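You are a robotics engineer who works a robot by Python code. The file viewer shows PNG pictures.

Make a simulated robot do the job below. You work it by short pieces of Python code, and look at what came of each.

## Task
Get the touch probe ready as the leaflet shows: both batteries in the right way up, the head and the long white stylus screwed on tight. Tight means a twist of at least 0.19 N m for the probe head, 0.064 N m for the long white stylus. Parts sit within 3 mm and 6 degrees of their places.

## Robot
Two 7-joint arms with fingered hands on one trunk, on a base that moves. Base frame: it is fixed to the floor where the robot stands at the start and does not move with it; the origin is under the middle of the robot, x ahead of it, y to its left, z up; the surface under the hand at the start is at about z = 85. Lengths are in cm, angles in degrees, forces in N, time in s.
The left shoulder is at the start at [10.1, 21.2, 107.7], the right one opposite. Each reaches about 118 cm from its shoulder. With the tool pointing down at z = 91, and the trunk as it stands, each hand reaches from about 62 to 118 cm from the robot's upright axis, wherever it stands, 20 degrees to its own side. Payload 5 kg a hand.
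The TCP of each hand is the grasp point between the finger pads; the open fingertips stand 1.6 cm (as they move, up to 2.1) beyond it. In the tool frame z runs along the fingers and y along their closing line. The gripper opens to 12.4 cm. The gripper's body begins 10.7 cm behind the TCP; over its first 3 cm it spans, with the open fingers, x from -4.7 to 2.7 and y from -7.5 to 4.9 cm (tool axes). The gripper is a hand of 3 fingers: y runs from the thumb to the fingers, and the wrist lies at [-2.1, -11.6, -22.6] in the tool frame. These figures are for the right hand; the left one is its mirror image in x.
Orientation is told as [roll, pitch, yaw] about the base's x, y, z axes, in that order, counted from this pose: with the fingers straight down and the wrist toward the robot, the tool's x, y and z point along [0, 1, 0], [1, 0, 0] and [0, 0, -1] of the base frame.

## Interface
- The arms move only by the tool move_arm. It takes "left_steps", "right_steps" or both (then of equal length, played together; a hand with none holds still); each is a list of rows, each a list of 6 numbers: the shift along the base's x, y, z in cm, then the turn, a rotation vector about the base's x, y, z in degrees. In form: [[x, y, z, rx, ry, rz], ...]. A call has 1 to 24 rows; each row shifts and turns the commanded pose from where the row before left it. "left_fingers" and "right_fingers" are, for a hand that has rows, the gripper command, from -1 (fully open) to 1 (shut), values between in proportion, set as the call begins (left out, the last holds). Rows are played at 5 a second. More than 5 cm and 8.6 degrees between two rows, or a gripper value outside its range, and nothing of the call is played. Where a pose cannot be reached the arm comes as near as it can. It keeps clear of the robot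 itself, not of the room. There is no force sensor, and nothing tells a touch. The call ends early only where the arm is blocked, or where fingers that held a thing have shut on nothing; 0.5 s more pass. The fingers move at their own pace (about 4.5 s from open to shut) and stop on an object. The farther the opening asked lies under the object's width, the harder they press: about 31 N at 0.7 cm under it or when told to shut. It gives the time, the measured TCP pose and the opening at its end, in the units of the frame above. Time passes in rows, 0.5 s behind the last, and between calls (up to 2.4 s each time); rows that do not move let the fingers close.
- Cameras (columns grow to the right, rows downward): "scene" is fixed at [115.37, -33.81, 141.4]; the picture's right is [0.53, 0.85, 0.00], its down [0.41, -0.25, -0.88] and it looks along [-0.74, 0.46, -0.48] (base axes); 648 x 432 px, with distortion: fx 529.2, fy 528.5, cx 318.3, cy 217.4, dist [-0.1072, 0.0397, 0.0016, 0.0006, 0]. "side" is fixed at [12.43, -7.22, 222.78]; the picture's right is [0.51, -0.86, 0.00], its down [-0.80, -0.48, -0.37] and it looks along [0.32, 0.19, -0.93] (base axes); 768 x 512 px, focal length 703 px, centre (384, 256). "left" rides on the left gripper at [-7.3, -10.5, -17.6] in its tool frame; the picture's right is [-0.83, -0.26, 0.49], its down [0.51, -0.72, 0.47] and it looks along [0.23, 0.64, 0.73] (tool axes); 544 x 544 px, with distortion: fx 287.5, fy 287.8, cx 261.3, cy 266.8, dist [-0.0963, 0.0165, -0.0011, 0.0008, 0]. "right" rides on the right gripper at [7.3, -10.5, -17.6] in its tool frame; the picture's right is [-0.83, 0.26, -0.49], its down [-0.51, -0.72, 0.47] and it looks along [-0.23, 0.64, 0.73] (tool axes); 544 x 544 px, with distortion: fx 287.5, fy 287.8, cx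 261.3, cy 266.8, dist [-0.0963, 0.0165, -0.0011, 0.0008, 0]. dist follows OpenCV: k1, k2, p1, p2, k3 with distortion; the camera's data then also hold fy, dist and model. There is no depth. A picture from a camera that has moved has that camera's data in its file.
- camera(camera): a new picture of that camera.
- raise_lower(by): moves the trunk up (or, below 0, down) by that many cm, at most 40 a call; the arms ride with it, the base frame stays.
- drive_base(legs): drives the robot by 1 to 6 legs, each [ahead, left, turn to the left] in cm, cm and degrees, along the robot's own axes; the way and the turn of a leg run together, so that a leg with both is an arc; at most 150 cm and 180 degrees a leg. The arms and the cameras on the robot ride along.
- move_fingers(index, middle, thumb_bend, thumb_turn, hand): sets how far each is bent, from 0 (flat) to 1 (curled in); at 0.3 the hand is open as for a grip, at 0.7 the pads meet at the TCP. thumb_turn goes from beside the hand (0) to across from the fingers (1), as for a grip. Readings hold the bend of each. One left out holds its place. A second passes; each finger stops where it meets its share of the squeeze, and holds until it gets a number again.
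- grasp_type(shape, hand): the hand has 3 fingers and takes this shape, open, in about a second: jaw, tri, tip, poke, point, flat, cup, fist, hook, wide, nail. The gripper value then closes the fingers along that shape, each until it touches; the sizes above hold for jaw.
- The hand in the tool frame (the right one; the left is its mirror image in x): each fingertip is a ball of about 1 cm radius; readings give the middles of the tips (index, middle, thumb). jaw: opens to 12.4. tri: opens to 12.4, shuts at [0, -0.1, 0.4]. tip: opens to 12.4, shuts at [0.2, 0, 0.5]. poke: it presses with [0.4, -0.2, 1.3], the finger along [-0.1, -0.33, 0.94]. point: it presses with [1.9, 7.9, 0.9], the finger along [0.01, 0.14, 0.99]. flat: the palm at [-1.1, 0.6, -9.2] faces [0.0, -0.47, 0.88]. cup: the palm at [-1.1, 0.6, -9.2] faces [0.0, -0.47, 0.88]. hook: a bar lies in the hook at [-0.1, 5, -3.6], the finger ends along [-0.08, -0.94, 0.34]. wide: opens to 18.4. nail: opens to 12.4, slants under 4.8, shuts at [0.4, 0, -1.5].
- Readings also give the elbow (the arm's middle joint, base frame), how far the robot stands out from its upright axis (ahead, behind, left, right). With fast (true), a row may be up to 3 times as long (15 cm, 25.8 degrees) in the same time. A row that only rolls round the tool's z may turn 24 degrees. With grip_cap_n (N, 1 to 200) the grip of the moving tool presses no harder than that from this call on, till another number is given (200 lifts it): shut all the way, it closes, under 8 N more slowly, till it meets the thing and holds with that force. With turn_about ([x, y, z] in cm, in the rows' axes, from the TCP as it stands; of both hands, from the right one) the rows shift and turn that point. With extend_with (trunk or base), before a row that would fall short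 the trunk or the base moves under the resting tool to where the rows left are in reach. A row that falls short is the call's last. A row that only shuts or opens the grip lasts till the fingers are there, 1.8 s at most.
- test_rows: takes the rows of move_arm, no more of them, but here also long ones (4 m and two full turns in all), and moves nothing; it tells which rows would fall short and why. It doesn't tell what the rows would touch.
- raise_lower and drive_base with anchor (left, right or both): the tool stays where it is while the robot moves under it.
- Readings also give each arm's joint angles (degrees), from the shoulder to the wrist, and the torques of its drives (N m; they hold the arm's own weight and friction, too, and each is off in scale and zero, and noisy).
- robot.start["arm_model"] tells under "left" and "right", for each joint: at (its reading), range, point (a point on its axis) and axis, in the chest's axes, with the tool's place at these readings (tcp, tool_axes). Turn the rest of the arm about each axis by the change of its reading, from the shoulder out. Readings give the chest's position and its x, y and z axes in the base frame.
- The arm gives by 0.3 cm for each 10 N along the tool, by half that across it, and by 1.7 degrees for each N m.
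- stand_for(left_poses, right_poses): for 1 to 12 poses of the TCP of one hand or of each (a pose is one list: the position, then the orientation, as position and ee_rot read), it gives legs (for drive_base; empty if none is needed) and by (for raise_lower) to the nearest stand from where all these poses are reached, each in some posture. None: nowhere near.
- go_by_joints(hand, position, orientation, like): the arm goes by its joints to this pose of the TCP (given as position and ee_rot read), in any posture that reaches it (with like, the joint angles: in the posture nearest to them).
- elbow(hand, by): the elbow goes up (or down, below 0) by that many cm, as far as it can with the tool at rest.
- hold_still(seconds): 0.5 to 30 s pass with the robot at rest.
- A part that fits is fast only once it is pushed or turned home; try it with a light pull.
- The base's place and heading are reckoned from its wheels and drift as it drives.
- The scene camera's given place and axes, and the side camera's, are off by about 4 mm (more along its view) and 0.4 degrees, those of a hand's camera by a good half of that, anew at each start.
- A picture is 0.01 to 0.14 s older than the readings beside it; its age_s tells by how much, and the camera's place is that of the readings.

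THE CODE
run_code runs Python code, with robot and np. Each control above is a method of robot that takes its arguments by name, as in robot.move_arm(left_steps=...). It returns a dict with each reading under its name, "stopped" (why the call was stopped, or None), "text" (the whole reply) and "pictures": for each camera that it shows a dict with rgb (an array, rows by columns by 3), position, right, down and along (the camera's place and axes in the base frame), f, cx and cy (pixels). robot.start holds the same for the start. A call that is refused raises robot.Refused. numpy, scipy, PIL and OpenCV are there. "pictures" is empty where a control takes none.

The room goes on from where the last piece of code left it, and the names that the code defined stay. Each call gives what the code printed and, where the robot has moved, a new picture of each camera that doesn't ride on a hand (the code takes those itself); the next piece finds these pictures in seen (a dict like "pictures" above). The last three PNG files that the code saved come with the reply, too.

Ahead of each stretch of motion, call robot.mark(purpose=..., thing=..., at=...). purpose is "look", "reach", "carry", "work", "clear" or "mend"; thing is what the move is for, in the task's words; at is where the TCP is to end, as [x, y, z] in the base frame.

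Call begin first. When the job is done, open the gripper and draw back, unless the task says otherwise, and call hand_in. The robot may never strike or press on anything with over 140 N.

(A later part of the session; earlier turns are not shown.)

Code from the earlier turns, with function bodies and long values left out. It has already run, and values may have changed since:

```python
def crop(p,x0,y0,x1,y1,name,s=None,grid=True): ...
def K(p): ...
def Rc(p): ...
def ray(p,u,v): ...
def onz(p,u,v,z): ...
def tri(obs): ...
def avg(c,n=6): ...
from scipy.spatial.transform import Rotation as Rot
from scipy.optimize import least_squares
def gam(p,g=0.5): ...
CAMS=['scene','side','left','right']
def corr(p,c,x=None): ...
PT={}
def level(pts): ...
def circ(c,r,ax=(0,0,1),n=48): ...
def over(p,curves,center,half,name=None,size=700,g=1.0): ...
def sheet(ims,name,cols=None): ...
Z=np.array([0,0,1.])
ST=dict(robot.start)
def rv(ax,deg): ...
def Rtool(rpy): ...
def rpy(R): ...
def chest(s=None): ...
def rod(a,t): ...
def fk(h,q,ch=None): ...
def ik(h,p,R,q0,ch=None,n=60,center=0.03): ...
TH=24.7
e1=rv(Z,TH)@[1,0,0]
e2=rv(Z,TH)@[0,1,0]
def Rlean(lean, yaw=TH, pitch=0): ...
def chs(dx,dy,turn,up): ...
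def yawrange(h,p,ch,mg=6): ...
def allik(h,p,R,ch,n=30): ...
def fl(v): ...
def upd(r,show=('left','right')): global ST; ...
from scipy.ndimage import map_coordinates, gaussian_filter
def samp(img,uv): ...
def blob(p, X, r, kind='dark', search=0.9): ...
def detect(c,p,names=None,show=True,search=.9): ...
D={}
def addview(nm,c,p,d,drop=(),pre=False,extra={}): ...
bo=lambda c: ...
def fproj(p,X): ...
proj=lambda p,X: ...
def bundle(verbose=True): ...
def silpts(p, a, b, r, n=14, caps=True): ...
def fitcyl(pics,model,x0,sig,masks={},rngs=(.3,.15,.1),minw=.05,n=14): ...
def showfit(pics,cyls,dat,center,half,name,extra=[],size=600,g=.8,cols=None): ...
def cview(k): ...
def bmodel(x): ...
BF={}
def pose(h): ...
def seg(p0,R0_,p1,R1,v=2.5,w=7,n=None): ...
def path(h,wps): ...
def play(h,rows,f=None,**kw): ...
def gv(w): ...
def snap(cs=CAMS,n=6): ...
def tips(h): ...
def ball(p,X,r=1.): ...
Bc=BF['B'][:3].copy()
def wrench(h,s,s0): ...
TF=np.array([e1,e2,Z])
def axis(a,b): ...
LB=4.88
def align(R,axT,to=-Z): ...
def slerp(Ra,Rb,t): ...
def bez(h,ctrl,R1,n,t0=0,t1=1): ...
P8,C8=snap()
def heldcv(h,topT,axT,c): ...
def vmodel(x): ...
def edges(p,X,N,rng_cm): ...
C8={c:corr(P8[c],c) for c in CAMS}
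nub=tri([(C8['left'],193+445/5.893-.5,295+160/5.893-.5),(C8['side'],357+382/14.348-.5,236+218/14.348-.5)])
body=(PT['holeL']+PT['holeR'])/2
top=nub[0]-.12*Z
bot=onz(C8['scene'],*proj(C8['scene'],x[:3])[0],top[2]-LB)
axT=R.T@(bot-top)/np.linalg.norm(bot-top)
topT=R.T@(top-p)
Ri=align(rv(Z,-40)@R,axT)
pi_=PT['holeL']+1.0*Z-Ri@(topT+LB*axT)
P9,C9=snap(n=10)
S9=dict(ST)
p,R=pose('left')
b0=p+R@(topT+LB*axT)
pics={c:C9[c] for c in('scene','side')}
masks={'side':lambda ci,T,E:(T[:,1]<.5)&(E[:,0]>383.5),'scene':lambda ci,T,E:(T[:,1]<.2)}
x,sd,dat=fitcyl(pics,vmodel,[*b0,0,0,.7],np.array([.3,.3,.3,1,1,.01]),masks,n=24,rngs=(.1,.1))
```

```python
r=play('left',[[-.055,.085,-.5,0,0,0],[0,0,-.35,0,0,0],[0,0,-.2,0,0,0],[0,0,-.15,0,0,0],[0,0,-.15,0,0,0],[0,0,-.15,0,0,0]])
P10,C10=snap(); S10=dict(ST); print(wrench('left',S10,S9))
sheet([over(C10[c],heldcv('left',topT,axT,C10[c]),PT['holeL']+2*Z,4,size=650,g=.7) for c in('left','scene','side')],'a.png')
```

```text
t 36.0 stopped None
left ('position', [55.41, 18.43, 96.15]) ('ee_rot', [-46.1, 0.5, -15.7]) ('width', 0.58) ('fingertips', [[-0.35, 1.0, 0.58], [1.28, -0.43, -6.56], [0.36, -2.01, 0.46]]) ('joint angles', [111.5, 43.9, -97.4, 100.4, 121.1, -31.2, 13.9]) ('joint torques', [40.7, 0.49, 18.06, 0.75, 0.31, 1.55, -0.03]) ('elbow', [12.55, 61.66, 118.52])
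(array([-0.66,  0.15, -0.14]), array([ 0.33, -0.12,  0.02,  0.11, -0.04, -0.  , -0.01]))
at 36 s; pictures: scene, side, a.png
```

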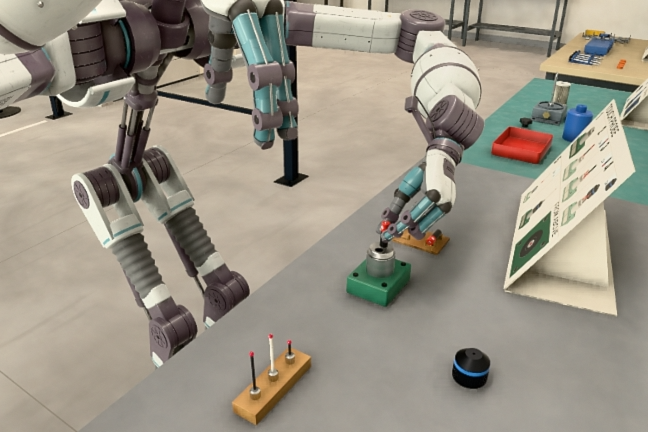

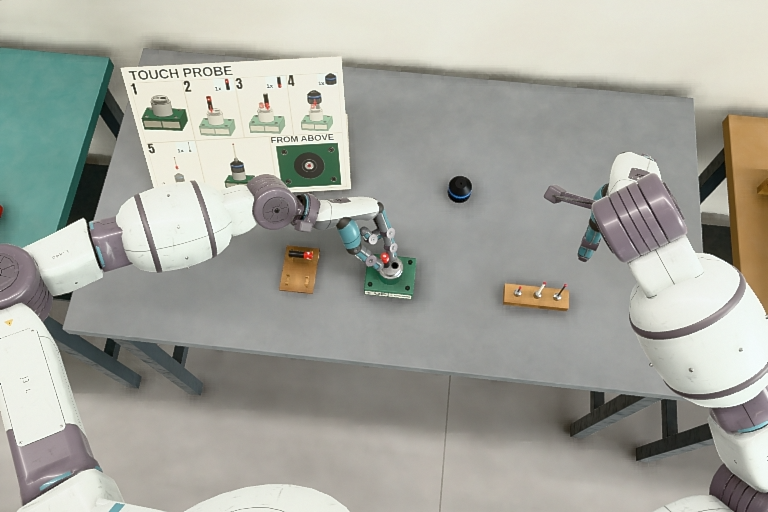

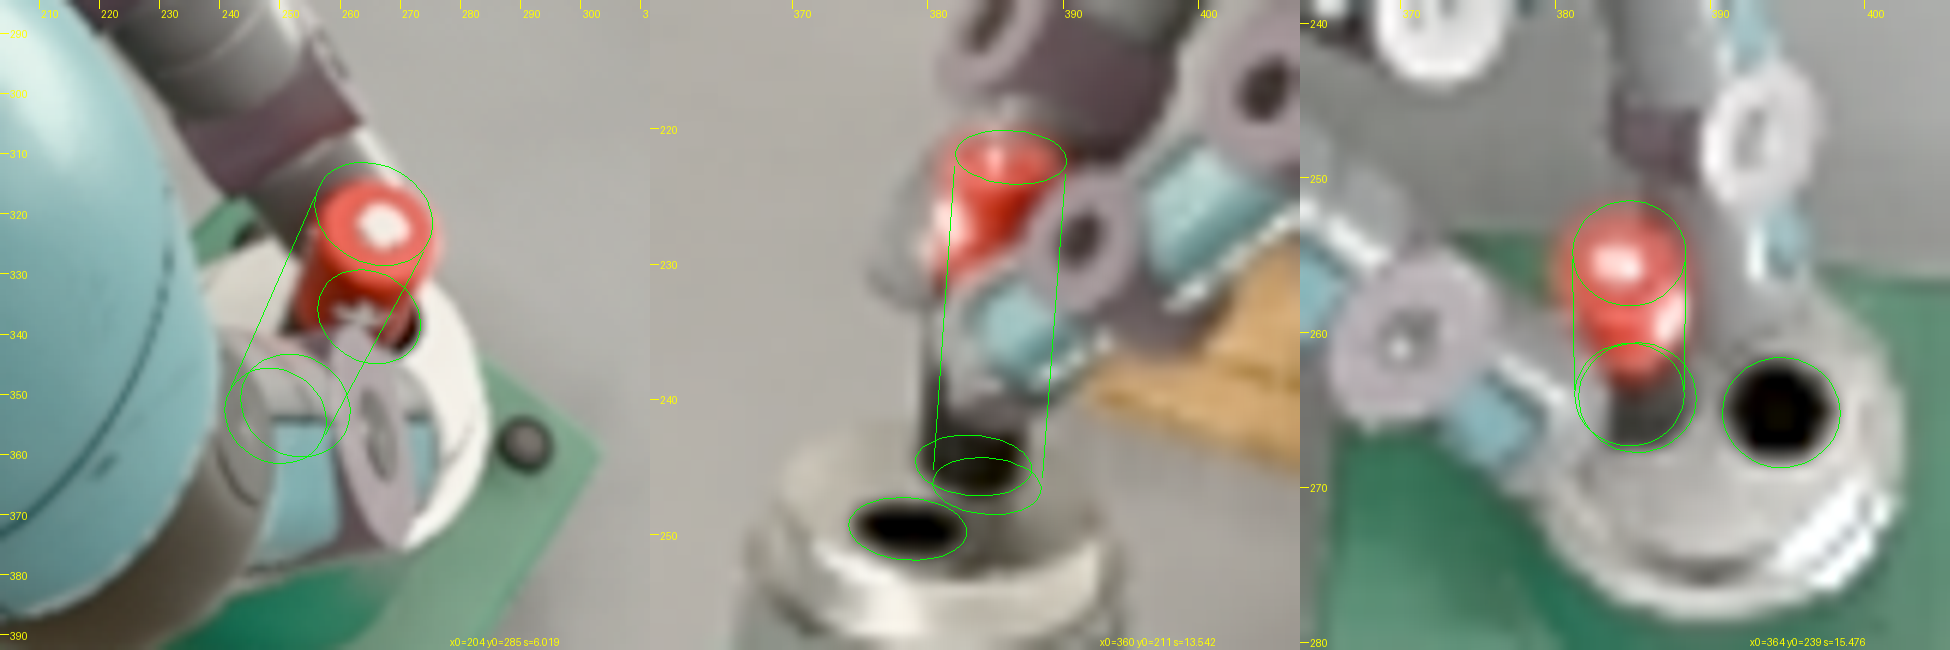

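```python
r=play('left',[[0,0,-.26,0,0,0]]*5)
P11,C11=snap(); S11=dict(ST); print(wrench('left',S11,S10)); print(tips('left'))
sheet([over(C11[c],heldcv('left',topT,axT,C11[c]),PT['holeL']+2*Z,4,size=650,g=.7) for c in('left','scene','side')],'a.png')
```

```text
t 37.4 stopped None
left ('position', [55.27, 18.26, 94.68]) ('ee_rot', [-46.1, 0.5, -15.7]) ('width', 0.58) ('fingertips', [[-0.35, 1.0, 0.58], [1.28, -0.43, -6.56], [0.36, -2.01, 0.46]]) ('joint angles', [110.2, 43.6, -97.1, 99.8, 120.8, -30.9, 13.1]) ('joint torques', [40.62, 1.18, 18.56, 1.69, 0.36, 1.5, -0.04]) ('elbow', [12.61, 61.71, 118.17])
(array([ 0.88, -0.15, -0.84]), array([-0.38,  0.62,  0.23,  0.56, -0.08,  0.05, -0.03]))
[[56.05 17.35 94.52]
 [56.41 23.77 98.31]
 [53.31 18.73 94.12]]
at 37 s; pictures: scene, side, a.png
```

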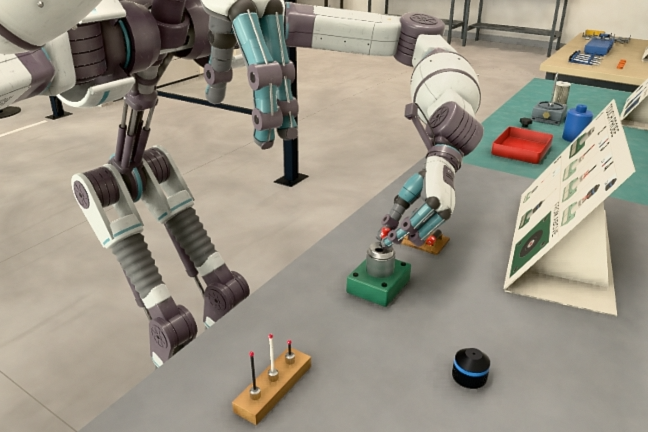

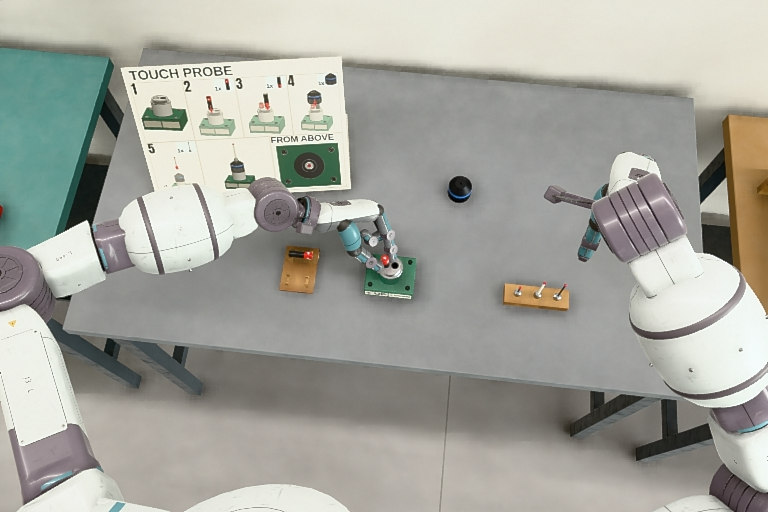

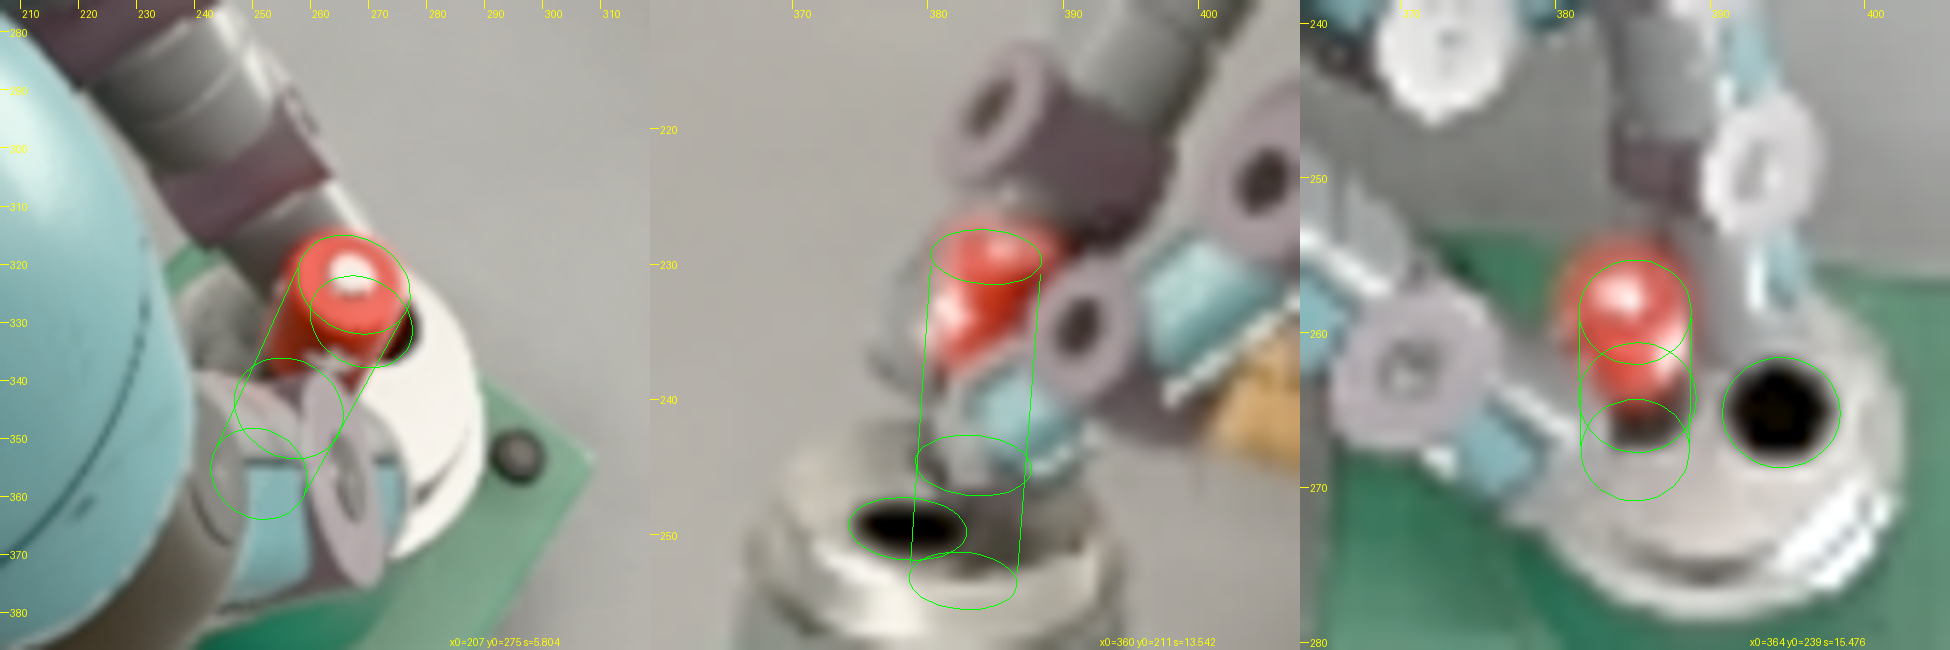

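```python
robot.mark(purpose='clear',thing='first battery',at=fl(pose('left')[0]))
r=play('left',[[0]*6]*2,f=gv(3.0))
P12,C12=snap(); S12=dict(ST)
def stand(hole,hgt): return [circ(PT[hole]+hgt*Z,.7),circ(PT[hole],.74)]
sheet([over(C12[c],stand('holeL',1.8),PT['holeL']+2*Z,4,size=650,g=.7) for c in('left','scene','side')],'a.png')
crop(P8['left'],25,55,110,160,'b.png',s=10)
```

```text
t 39.0 stopped None
left ('position', [55.27, 18.25, 94.7]) ('ee_rot', [-46.1, 0.5, -15.7]) ('width', 2.84) ('fingertips', [[-0.17, 2.52, 0.61], [1.27, -0.34, -5.75], [-0.02, -2.71, 0.49]]) ('joint angles', [110.2, 43.6, -97.1, 99.9, 120.8, -30.9, 13.1]) ('joint torques', [40.75, 1.15, 18.13, 1.37, 0.24, 1.38, -0.06]) ('elbow', [12.61, 61.71, 118.17])
at 39 s; pictures: scene, side, a.png, b.png
```

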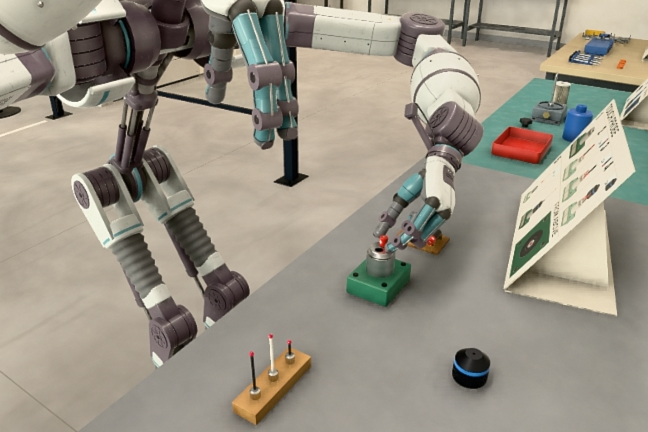

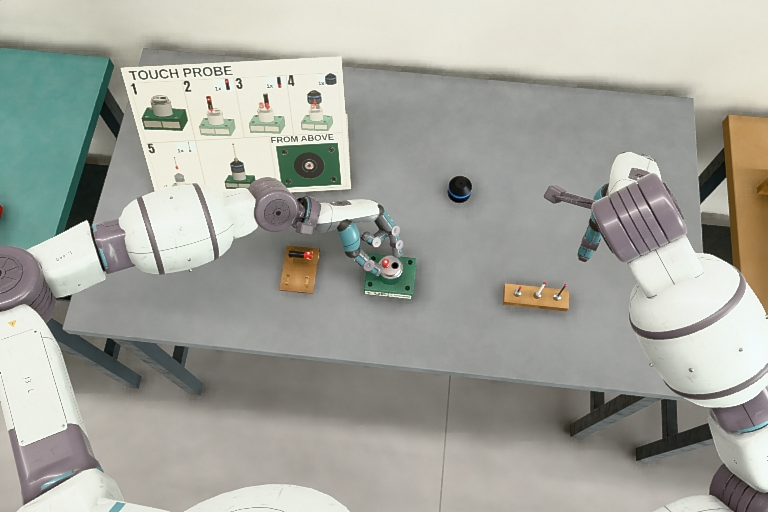

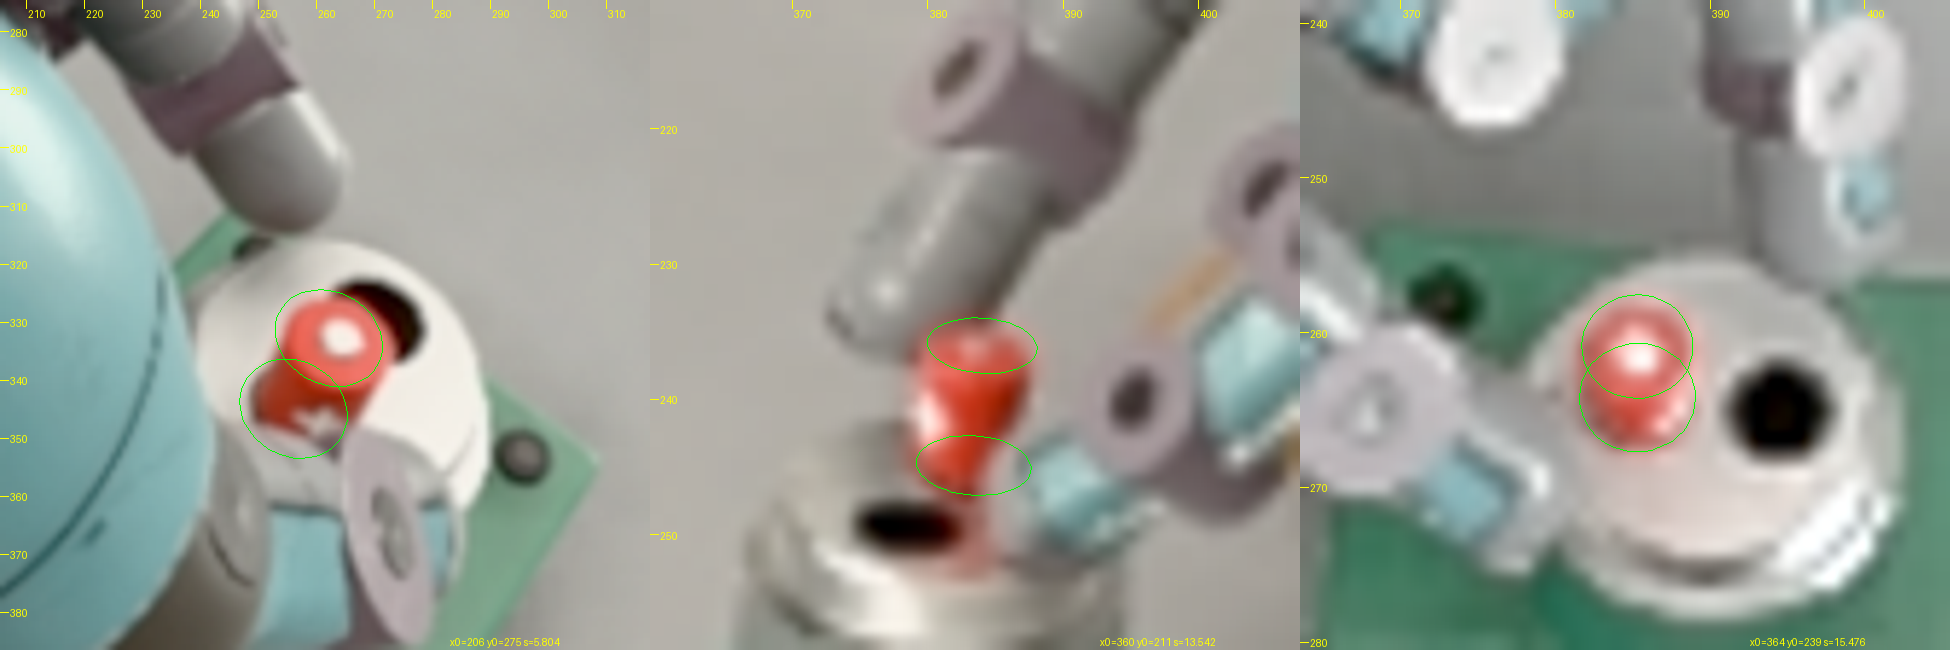

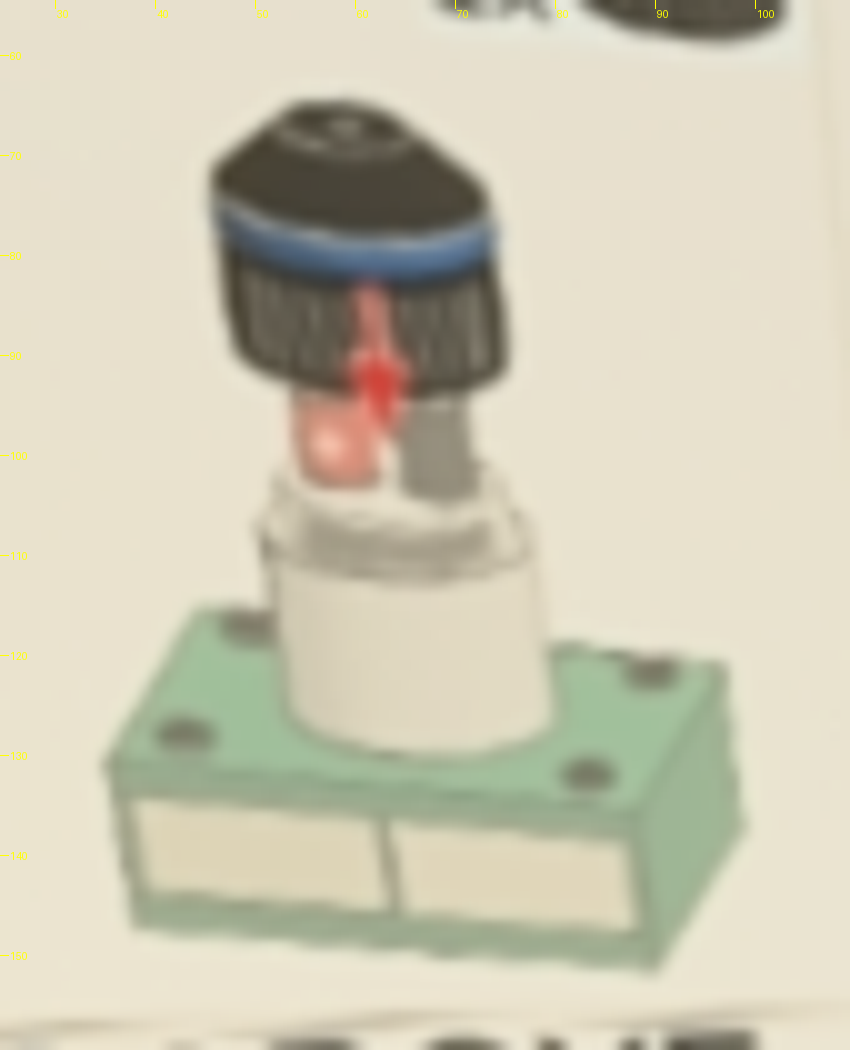

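```python
pics={k:cview(k) for k in('P2scene','P2side','P2left','P3left')}
x,sd,dat=fitcyl(pics,bmodel,[*(Bc+[.04,-.1,-.06]),TH,4.88,.7],np.array([.3,.3,.3,.5,.05,.02])); print(x,sd); BF['B']=x; Bc=x[:3].copy()
Rp2=Rlean(46)
g2=Bc+0.4*e2-Rp2@[-.11,-.07,.5]; g2[2]+=86.84-Bc[2]
robot.mark(purpose='reach',thing='second battery',at=fl(g2))
p,R=pose('left')
rows=bez('left',[p+5*Z+2*e2,g2+9*Z,g2+2.2*Z],Rp2,18,t0=.1)
t=robot.test_rows(left_steps=rows)['text']; print(t)
if 'every row' in t:
    r=play('left',rows)
    P13,C13=snap(); S13=dict(ST); cy=bmodel(BF['B'])[0]
    sheet([over(C13[c],[ball(C13[c],t) for t in tips('left')]+[circ(cy[0],.7,e2),circ(cy[1],.7,e2)],Bc+1*Z,6,size=650,g=.7) for c in('left','scene','side')],'a.png')
```

```text
[49.78 35.88 86.54 24.46  4.75  0.67] [0.01 0.01 0.01 0.26 0.03 0.01]
every row is in reach
left fingertips at the last pose, as now bent (base frame): [[52.1, 37.3, 89.1], [47.1, 41.2, 92.5], [47.2, 35.4, 89.1]]
t 43.1 stopped None
left ('position', [49.55, 36.9, 89.51]) ('ee_rot', [-46.1, -0.2, 24.9]) ('width', 2.78) ('fingertips', [[-0.17, 2.52, 0.61], [1.24, -0.47, -5.67], [-0.05, -2.56, 0.41]]) ('joint angles', [103.4, 66.3, -98.3, 116.5, 41.2, -21.1, 99.3]) ('joint torques', [28.93, 6.2, 16.6, 3.37, -0.67, 1.56, -0.04]) ('elbow', [-6.2, 67.73, 116.92])
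at 43 s; pictures: scene, side, a.png
```

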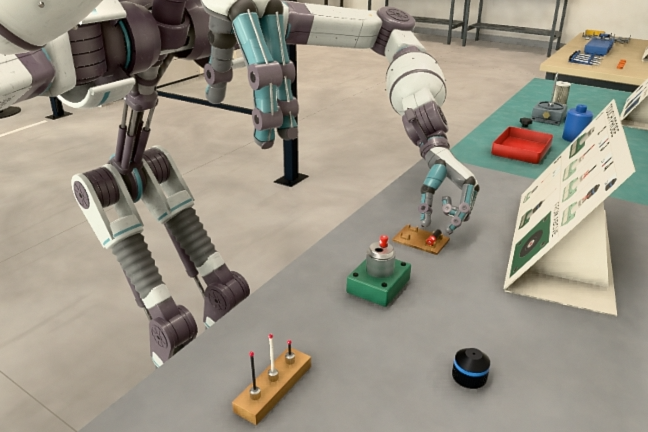

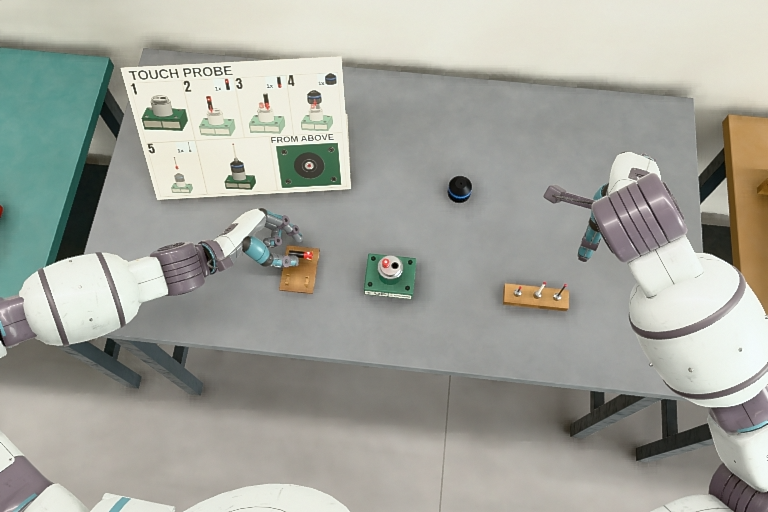

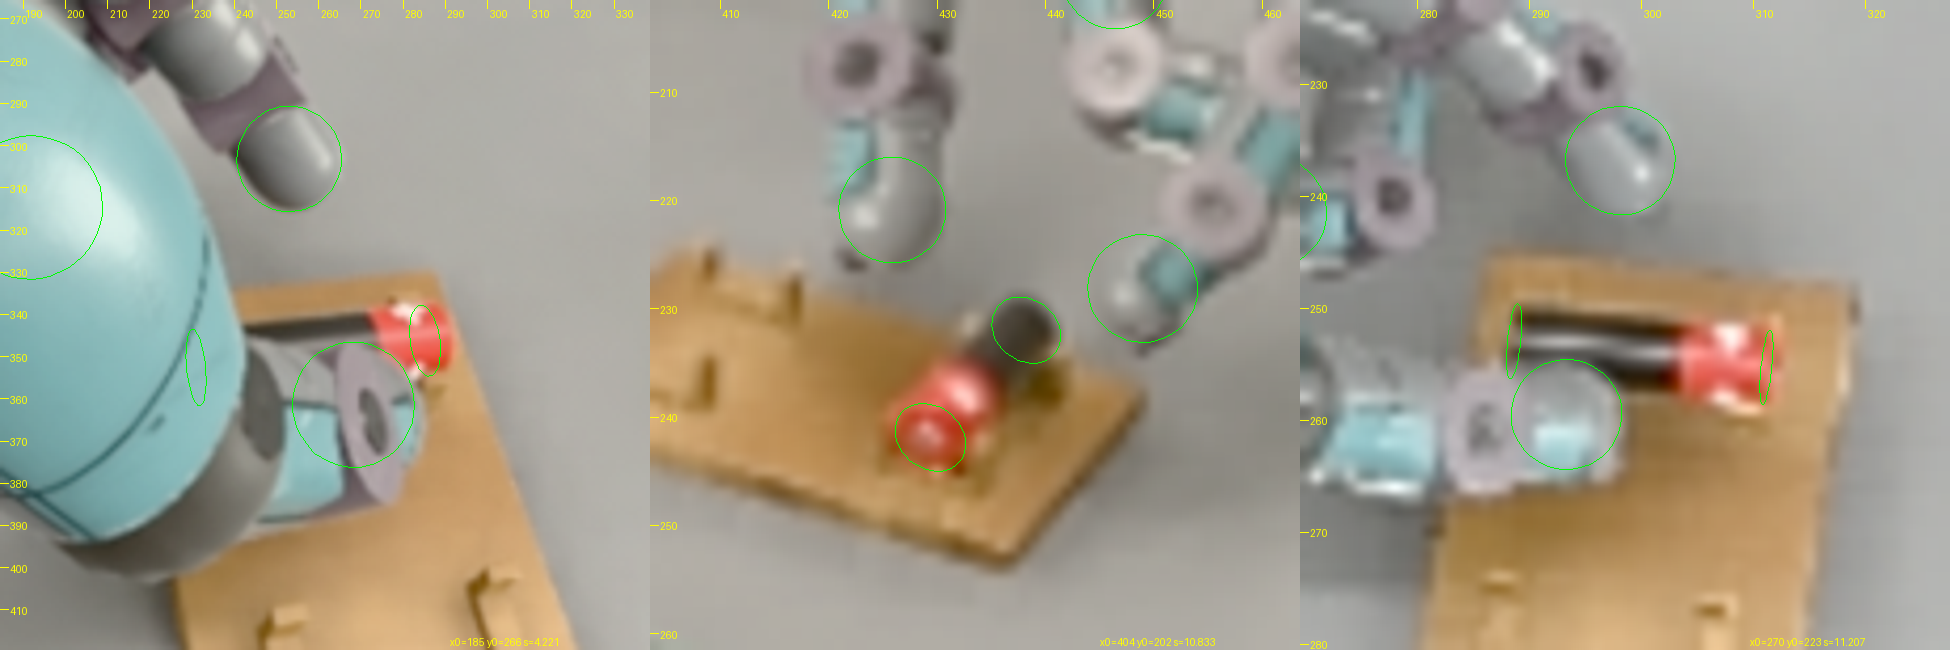

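```python
Bc=Bc-.07*e2
t=tips('left'); mid=(t[0]+t[2])/2; tgt=Bc+.4*e2; tgt[2]=86.82
d=tgt-mid; print(d)
r=play('left',[[*fl(d*k),0,0,0] for k in(.35,.3,.2,.15)])
F,_=wrench('left',ST,S13); print(F,(tips('left')-Bc)@TF.T); S14=dict(ST)
if np.linalg.norm(F)<3.5:
    r=play('left',[[0]*6]*2,f=1,grip_cap_n=5)
    print(wrench('left',ST,S14),(tips('left')-Bc)@TF.T,ST['left_bend'])
P15,C15=snap(); S15=dict(ST)
sheet([over(C15[c],[ball(C15[c],t) for t in tips('left')]+[circ(cy[0],.7,e2),circ(cy[1],.7,e2)],Bc,5,size=650,g=.7) for c in('left','scene','side')],'a.png')
```

```text
[-0.08 -0.31 -2.42]
t 44.1 stopped None
left ('position', [49.4, 36.61, 87.16]) ('ee_rot', [-46.2, -0.1, 24.9]) ('width', 2.81) ('fingertips', [[-0.17, 2.52, 0.61], [1.24, -0.47, -5.67], [-0.12, -2.6, 0.38]]) ('joint angles', [99.5, 65.5, -96.6, 115.3, 37.6, -20.3, 101.0]) ('joint torques', [28.11, 6.1, 14.46, 2.9, -0.76, 1.0, -0.13]) ('elbow', [-5.57, 67.63, 115.29])
[-0.45 -0.01  3.16] [[ 2.48  0.35  0.32]
 [-0.53  5.84  3.65]
 [-2.64  0.53  0.44]]
t 46.0 stopped None
left ('position', [49.66, 36.61, 87.16]) ('ee_rot', [-46.1, -0.1, 25.1]) ('width', 0.61) ('fingertips', [[-0.29, 1.27, 0.57], [1.33, -0.5, -6.6], [-0.15, -1.65, 0.41]]) ('joint angles', [99.3, 65.4, -96.3, 115.2, 37.2, -20.4, 101.3]) ('joint torques', [26.55, 7.0, 14.46, 4.55, -0.59, 1.17, -0.18]) ('elbow', [-5.44, 67.25, 115.37])
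(array([ 4.78, -0.02, -1.79]), array([-1.08, -0.  ,  0.53,  0.14, -0.01, -0.03, -0.01])) [[ 1.47  0.18  0.43]
 [-0.35  6.46  4.24]
 [-1.45  0.38  0.44]] [0.65, 0.98, 0.66, 1.0]
at 46 s; pictures: scene, side, a.png
```

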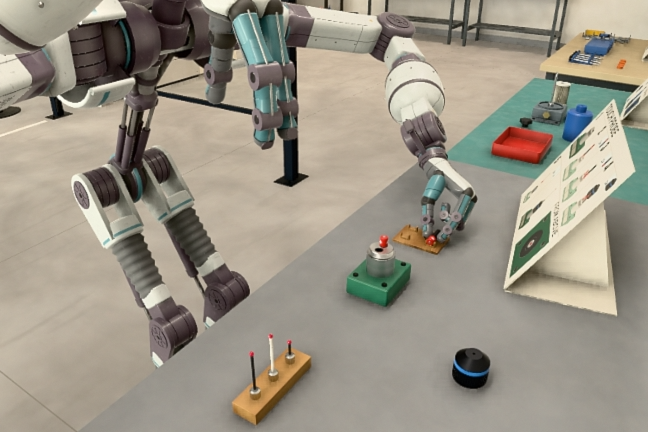

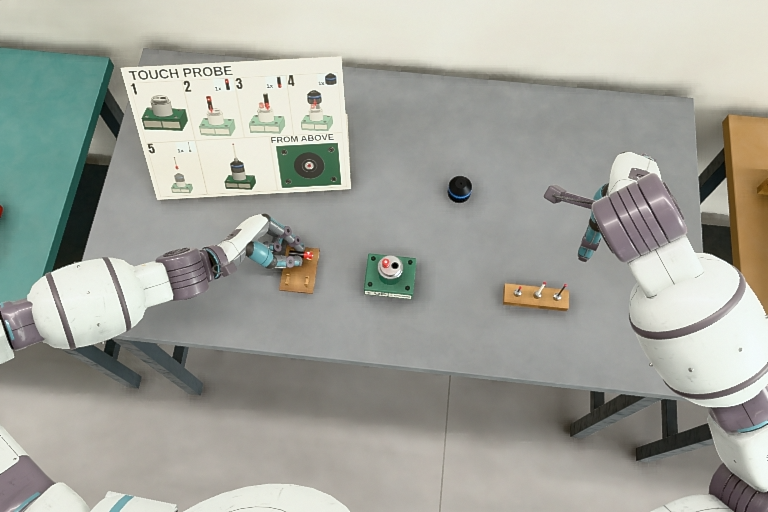

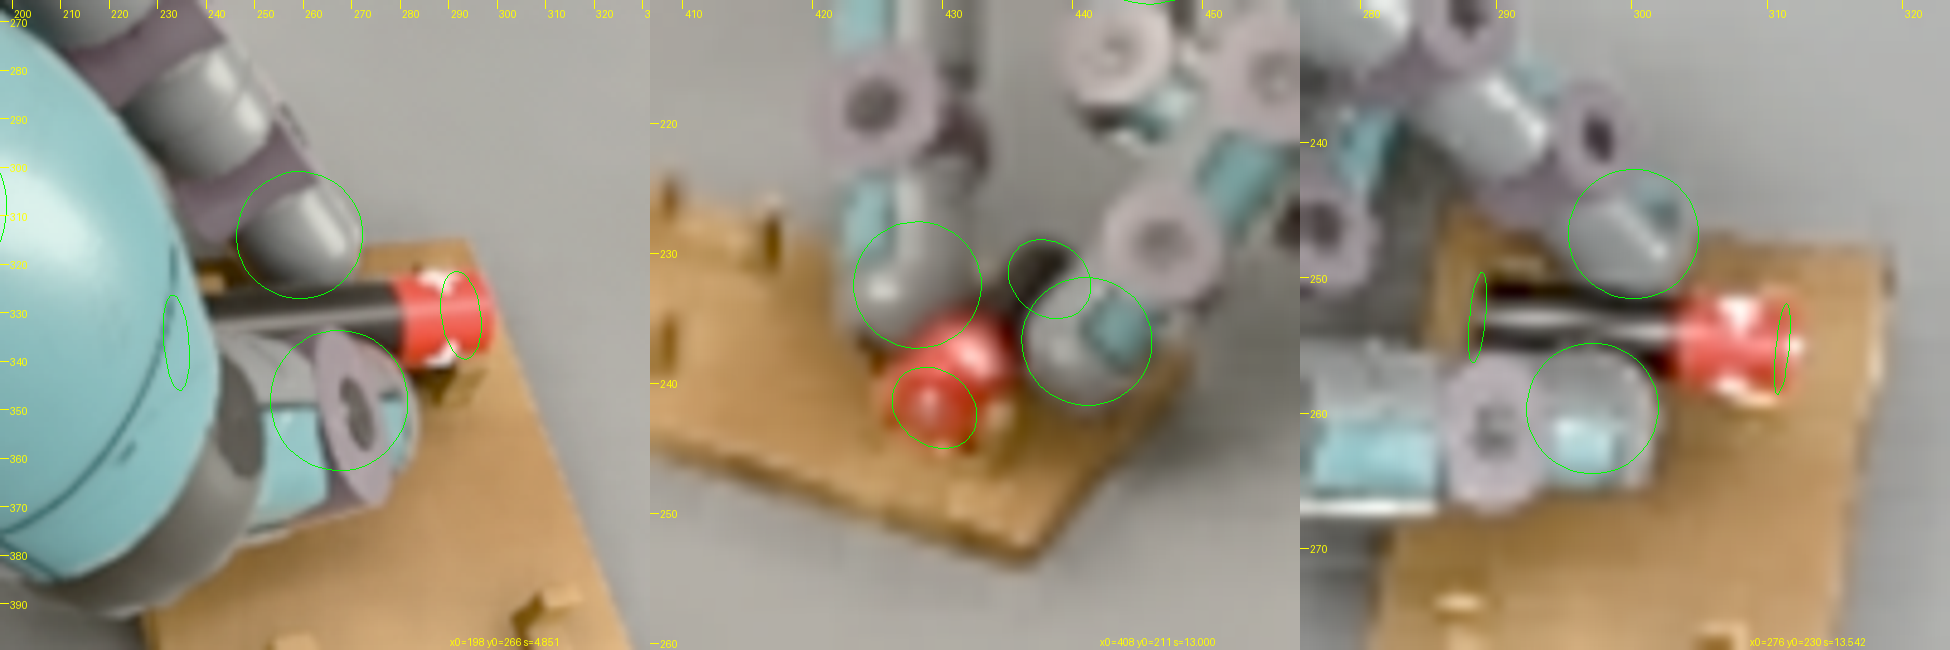

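```python
robot.mark(purpose='carry',thing='second battery',at=fl(PT['holeR']+2*Z))
r=play('left',[[*fl(.06*e1+.3*Z),0,0,0]]*3+[[0,0,.55,0,0,0]]*3)
P16,C16=snap(); S16=dict(ST)
print(wrench('left',S16,S13)); print((tips('left')-Bc)@TF.T,ST['left_bend'])
sheet([over(C16[c],[ball(C16[c],t) for t in tips('left')]+[circ(Bc+2.5*Z+s*2.44*e2,.7,e2) for s in(1,-1)],Bc+2.5*Z,5,size=650,g=.7) for c in('left','scene','side')],'a.png')
```

```text
t 47.6 stopped None
left ('position', [49.58, 36.66, 89.6]) ('ee_rot', [-46.1, -0.1, 25.0]) ('width', 0.82) ('fingertips', [[-0.31, 1.16, 0.6], [1.33, -0.46, -6.53], [-0.09, -1.82, 0.4]]) ('joint angles', [103.3, 66.1, -98.3, 116.6, 40.6, -21.5, 99.9]) ('joint torques', [30.16, 5.56, 16.56, 3.06, -0.61, 1.65, -0.05]) ('elbow', [-5.61, 67.77, 117.16])
(array([-1.2 ,  0.39,  0.16]), array([ 1.  , -0.16, -0.3 , -0.21,  0.08,  0.02, -0.04]))
[[ 1.31  0.22  2.87]
 [-0.35  6.49  6.63]
 [-1.67  0.51  2.84]] [0.67, 0.97, 0.65, 1.0]
at 48 s; pictures: scene, side, a.png
```

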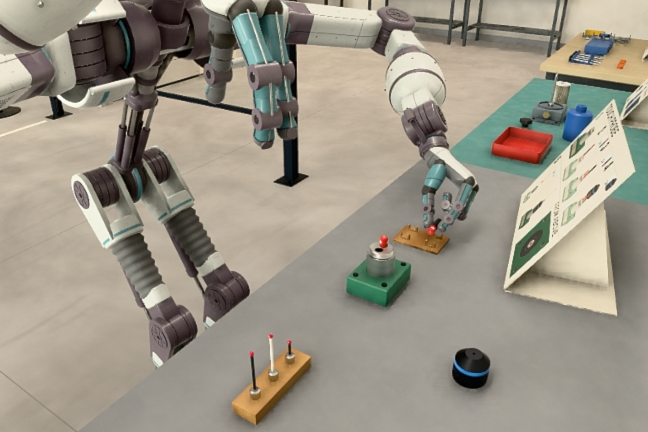

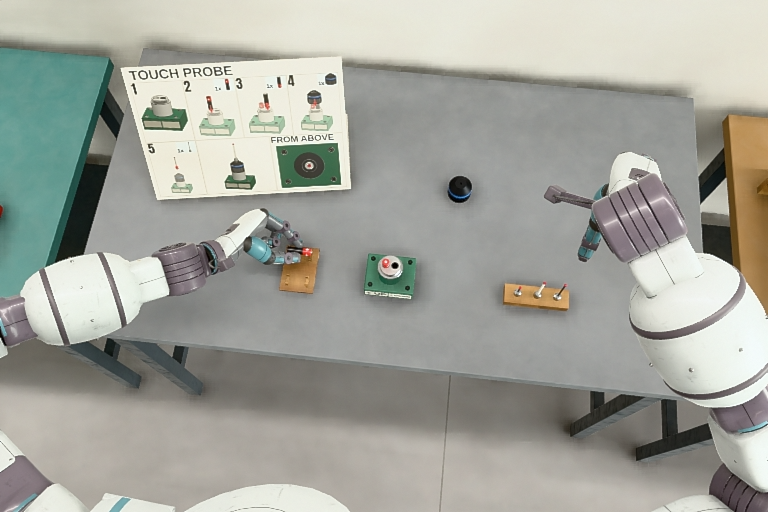

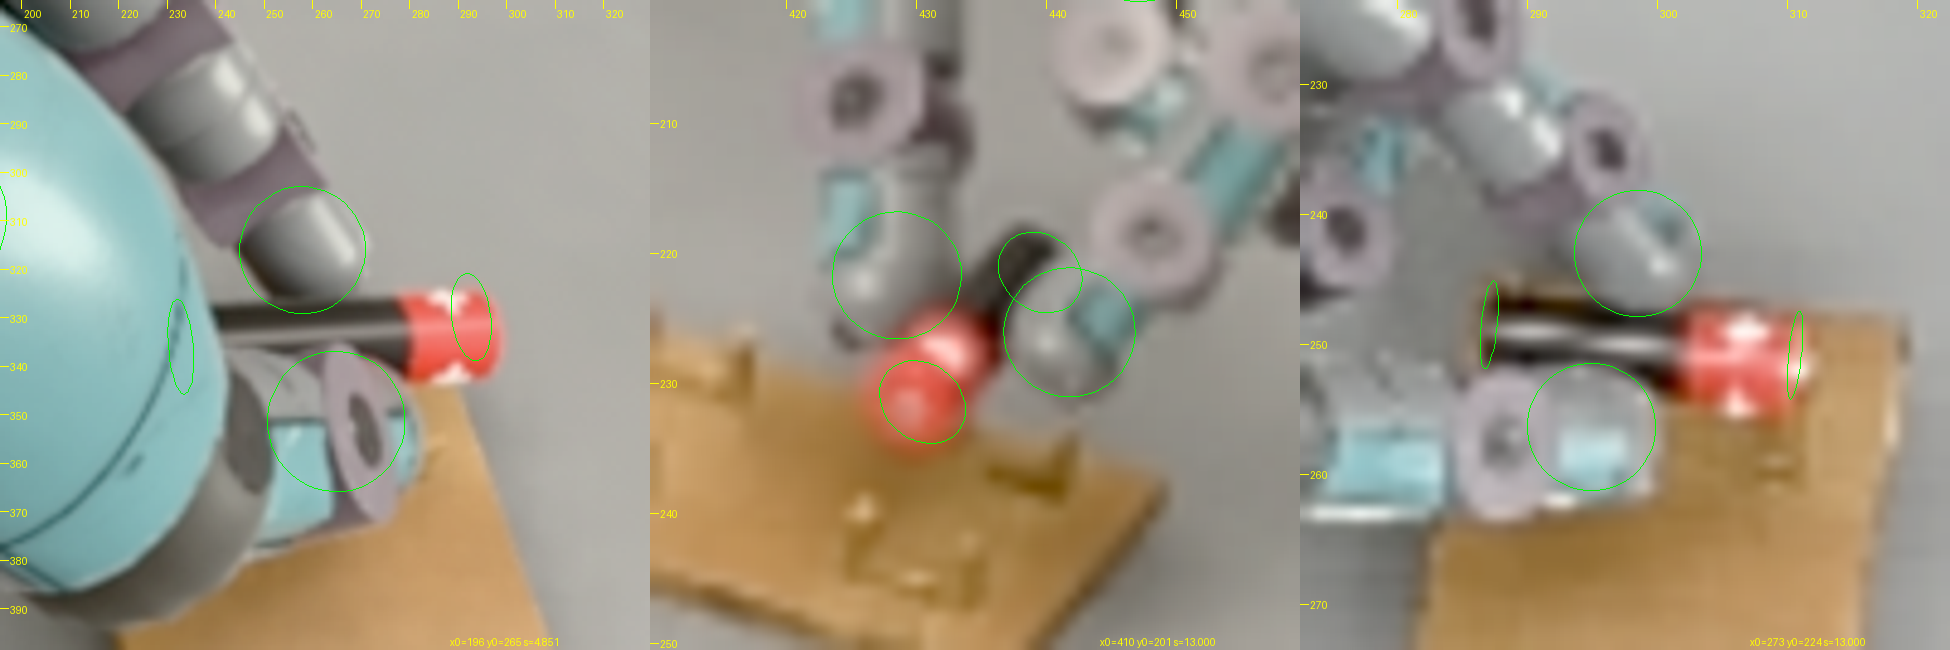

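```python
def gmodel(x):
    ax=-axis(x[3],x[4]); return [(x[:3]-ax*LB/2,x[:3]+ax*LB/2,x[5])]  # minus -> plus
pics={c:C16[c] for c in('left','scene','side')}
x,sd,dat=fitcyl(pics,gmodel,[*(Bc+2.5*Z-.15*e1),0,0,.7],np.array([.2,.2,.2,2,2,.01]),{'left':lambda ci,T,E:T[:,1]>.7},rngs=(.15,.1)); print(x,sd)
a,b,_=gmodel(x)[0]; p,R=pose('left'); topT=R.T@(a-p); axT=R.T@(b-a)/LB; print(topT,axT)
Ri=align(Rlean(-44,TH-4),axT); pi_=PT['holeR']+2.4*Z-Ri@(topT+LB*axT); print(rpy(Ri),pi_)
rows=bez('left',[p+13*Z,pi_+7*Z,pi_],Ri,24)
pp,RR=p.copy(),R.copy()
for w in rows:
    pp=pp+w[:3]; RR=Rot.from_rotvec(np.radians(w[3:])).as_matrix()@RR; print((pp+RR@(topT+LB*axT)-PT['holeR'])@TF.T,end=' ')
t=robot.test_rows(left_steps=rows)['text']; print(t)
if 'every row' in t:
    r=play('left',rows)
    P17,C17=snap(n=8); S17=dict(ST)
    sheet([over(C17[c],heldcv('left',topT,axT,C17[c]),PT['holeR']+3*Z,5,size=650,g=.7) for c in('left','scene','side')],'a.png')
```

```text
[49.56 35.62 89.24  0.44  1.75  0.49] [0.02 0.01 0.02 0.45 0.73 0.01]
[ 1.25 -0.43 -0.89] [-0.67 -0.01  0.74]
[42.15 -0.74 20.71] [56.13 16.31 98.85]
[ 2.49 17.48 -3.24] [ 2.48 17.41 -2.43] [ 2.45 17.22 -1.5 ] [ 2.4  16.89 -0.5 ] [ 2.33 16.39  0.54] [ 2.23 15.69  1.58] [ 2.11 14.8   2.58] [ 1.96 13.72  3.5 ] [ 1.79 12.48  4.32] [ 1.61 11.11  5.02] [1.41 9.65 5.59] [1.2  8.15 5.99] [1.   6.66 6.25] [0.81 5.25 6.34] [0.63 3.94 6.29] [0.46 2.79 6.1 ] [0.33 1.83 5.78] [0.21 1.07 5.37] [0.13 0.51 4.88] [0.06 0.14 4.35] [ 0.03 -0.05  3.8 ] [ 0.01 -0.11  3.27] [-0.   -0.08  2.79] [0.  0.  2.4] every row is in reach
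left fingertips at the last pose, as now bent (base frame): [[57.3, 16.8, 98.1], [57.0, 12.8, 104.4], [54.4, 15.7, 98.4]]
t 52.8 stopped None
left ('position', [56.2, 16.13, 98.72]) ('ee_rot', [42.0, -0.5, 21.0]) ('width', 0.74) ('fingertips', [[-0.31, 1.16, 0.6], [1.33, -0.46, -6.53], [-0.09, -1.83, 0.36]]) ('joint angles', [133.1, 3.2, -114.0, 99.0, 64.3, -104.2, 79.8]) ('joint torques', [42.58, 3.77, 14.11, -4.13, -1.45, -0.73, 0.11]) ('elbow', [32.46, 36.34, 134.29])
at 53 s; pictures: scene, side, a.png
```

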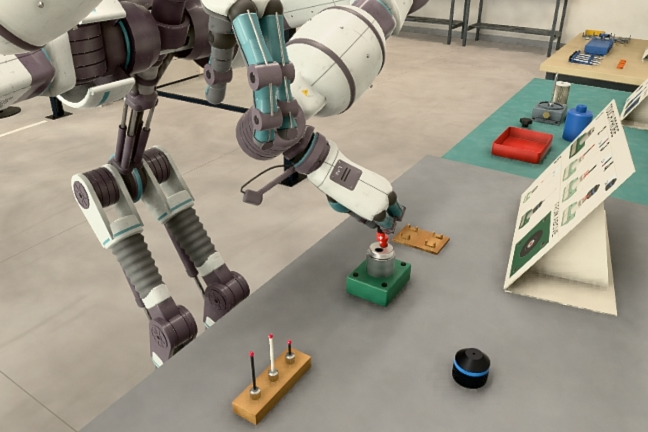

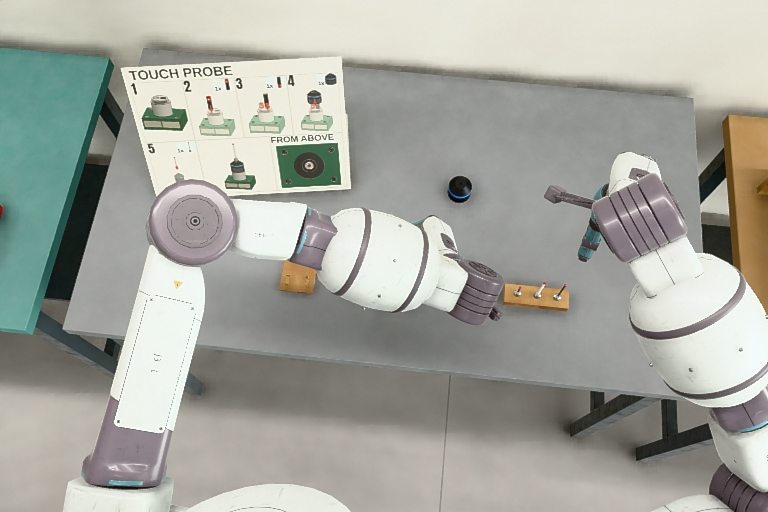

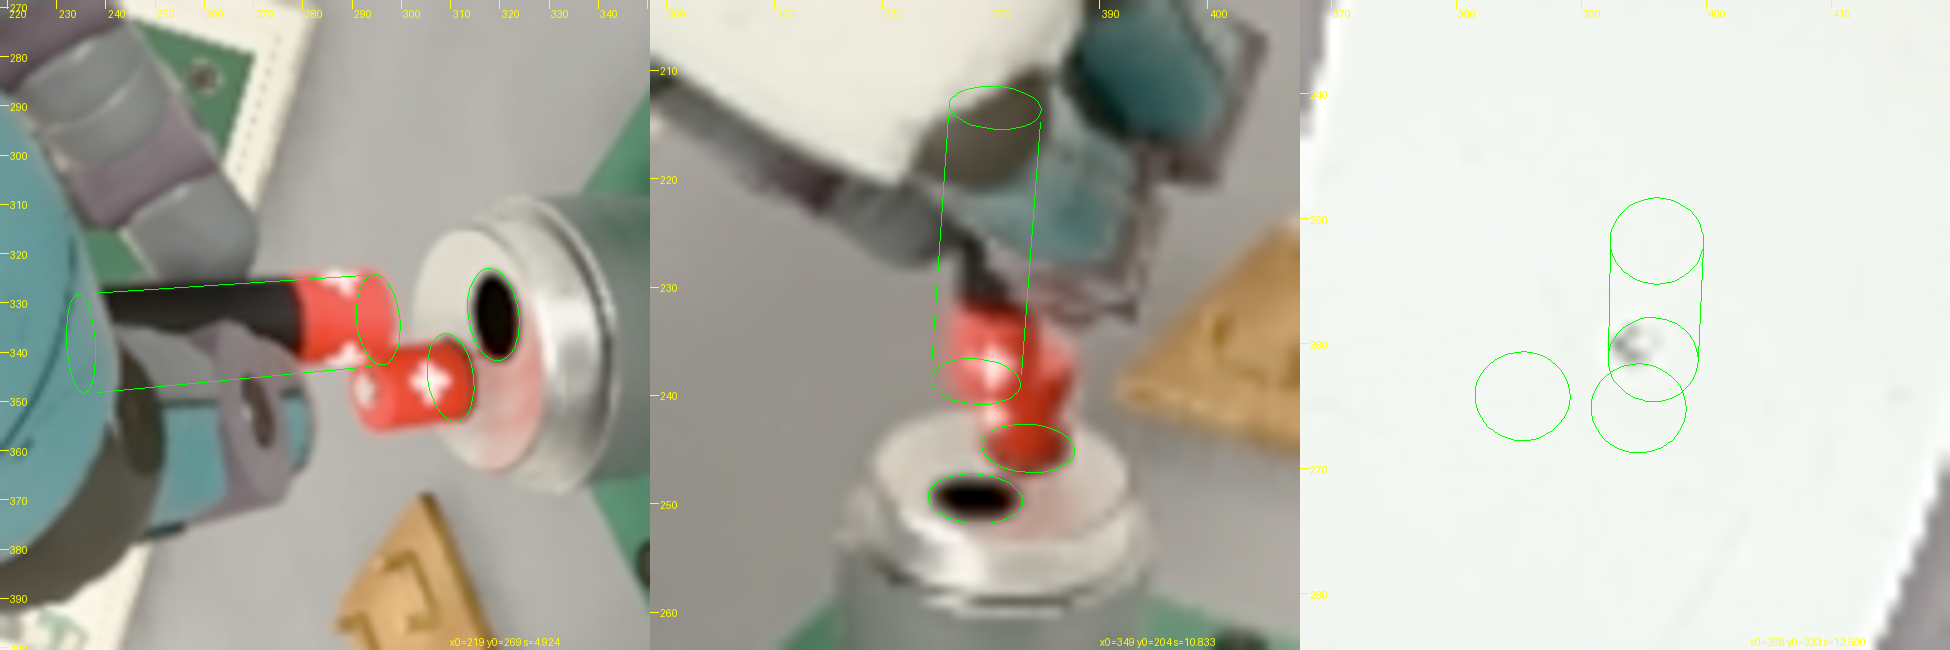

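```python
def fitcyl(pics,model,x0,sig,masks={},rngs=(.3,.15,.1),minw=.05,n=14):
    x=np.array(x0,float)
    for rg in rngs:
        dat=[]
        for c,p in pics.items():
            for ci,cyl in enumerate(model(x)):
                X,N,T=silpts(p,*cyl,n=n); E,n2,W=edges(p,X,N,rg); ok=W>minw
                if c in masks: ok&=masks[c](ci,T,E)
                dat.append((c,p,ci,E,n2,ok))
        def res(x):
            cy=model(x)
            e=np.concatenate([(((proj(p,silpts(p,*cy[ci],n=n)[0])-E)*n2).sum(1)[ok])/.25 for c,p,ci,E,n2,ok in dat])
            return np.r_[np.sign(e)*1.5*np.sqrt(np.log1p((e/1.5)**2)),(x-x0)/sig]
        s=least_squares(res,x); x=s.x
    return x,np.sqrt(np.diag(np.linalg.pinv(s.jac.T@s.jac))),dat
d=detect('left',P17['left'],['holeR','sFL','sFR','sBL','sBR']); D['P17']=d
cl=dict(C17['left']); cl['position']=cl['position']-np.r_[d['holeR'][1],0]
p,R=pose('left'); b0=p+R@(topT+LB*axT)
pics={'left':cl,'scene':C17['scene']}
masks={'left':lambda ci,T,E:((T[:,1]<.33)&(E[:,1]<335))|((T[:,1]<.3)&(T[:,1]>.12))|((E[:,1]<332)&(T[:,1]<.9)),'scene':lambda ci,T,E:(T[:,1]<.35)&(T[:,0]!=0)}
x,sd,dat=fitcyl(pics,vmodel,[*(b0+[.05,.12,0]),0,0,.7],np.array([.3,.3,.3,1.5,1.5,.02]),masks,n=30,rngs=(.12,.1),minw=.03); print(x,sd,x[:3]-PT['holeR'],b0-PT['holeR'])
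showfit(pics,vmodel(x),dat,x[:3],3.2,'a.png',extra=[circ(PT['holeL'],.74),circ(PT['holeR'],.74),circ(PT['holeL']+1.7*Z,.7)],size=900,g=.7)
sheet([over({**pics[c],'rgb':np.repeat((pics[c]['rgb']@[.299,.587,.114])[...,None],3,2)},[],x[:3],3.2,size=900,g=1) for c in pics],'b.png')
```

```text
left holeR [319.18 332.83] [-0.05 -0.08] r 0.707 sd 0.019 sc 159
left sFL [351.86 383.6 ] [-0.02 -0.05] r 0.545 sd 0.040 sc 48
left sFR [399.08 335.24] [-0.01 -0.04] r 0.530 sd 0.033 sc 48
left sBL [321.85 330.52] [0.48 0.66] r 0.447 sd 0.096 sc 48
left sBR [362.3 282.9] [-0.03 -0.04] r 0.540 sd 0.036 sc 43
[55.84 16.53 95.3   1.09 -1.71  0.65] [0.01 0.03 0.02 0.34 1.33 0.01] [0.24 0.07 2.23] [ 0.06 -0.2   2.27]
at 53 s; pictures: a.png, b.png
```

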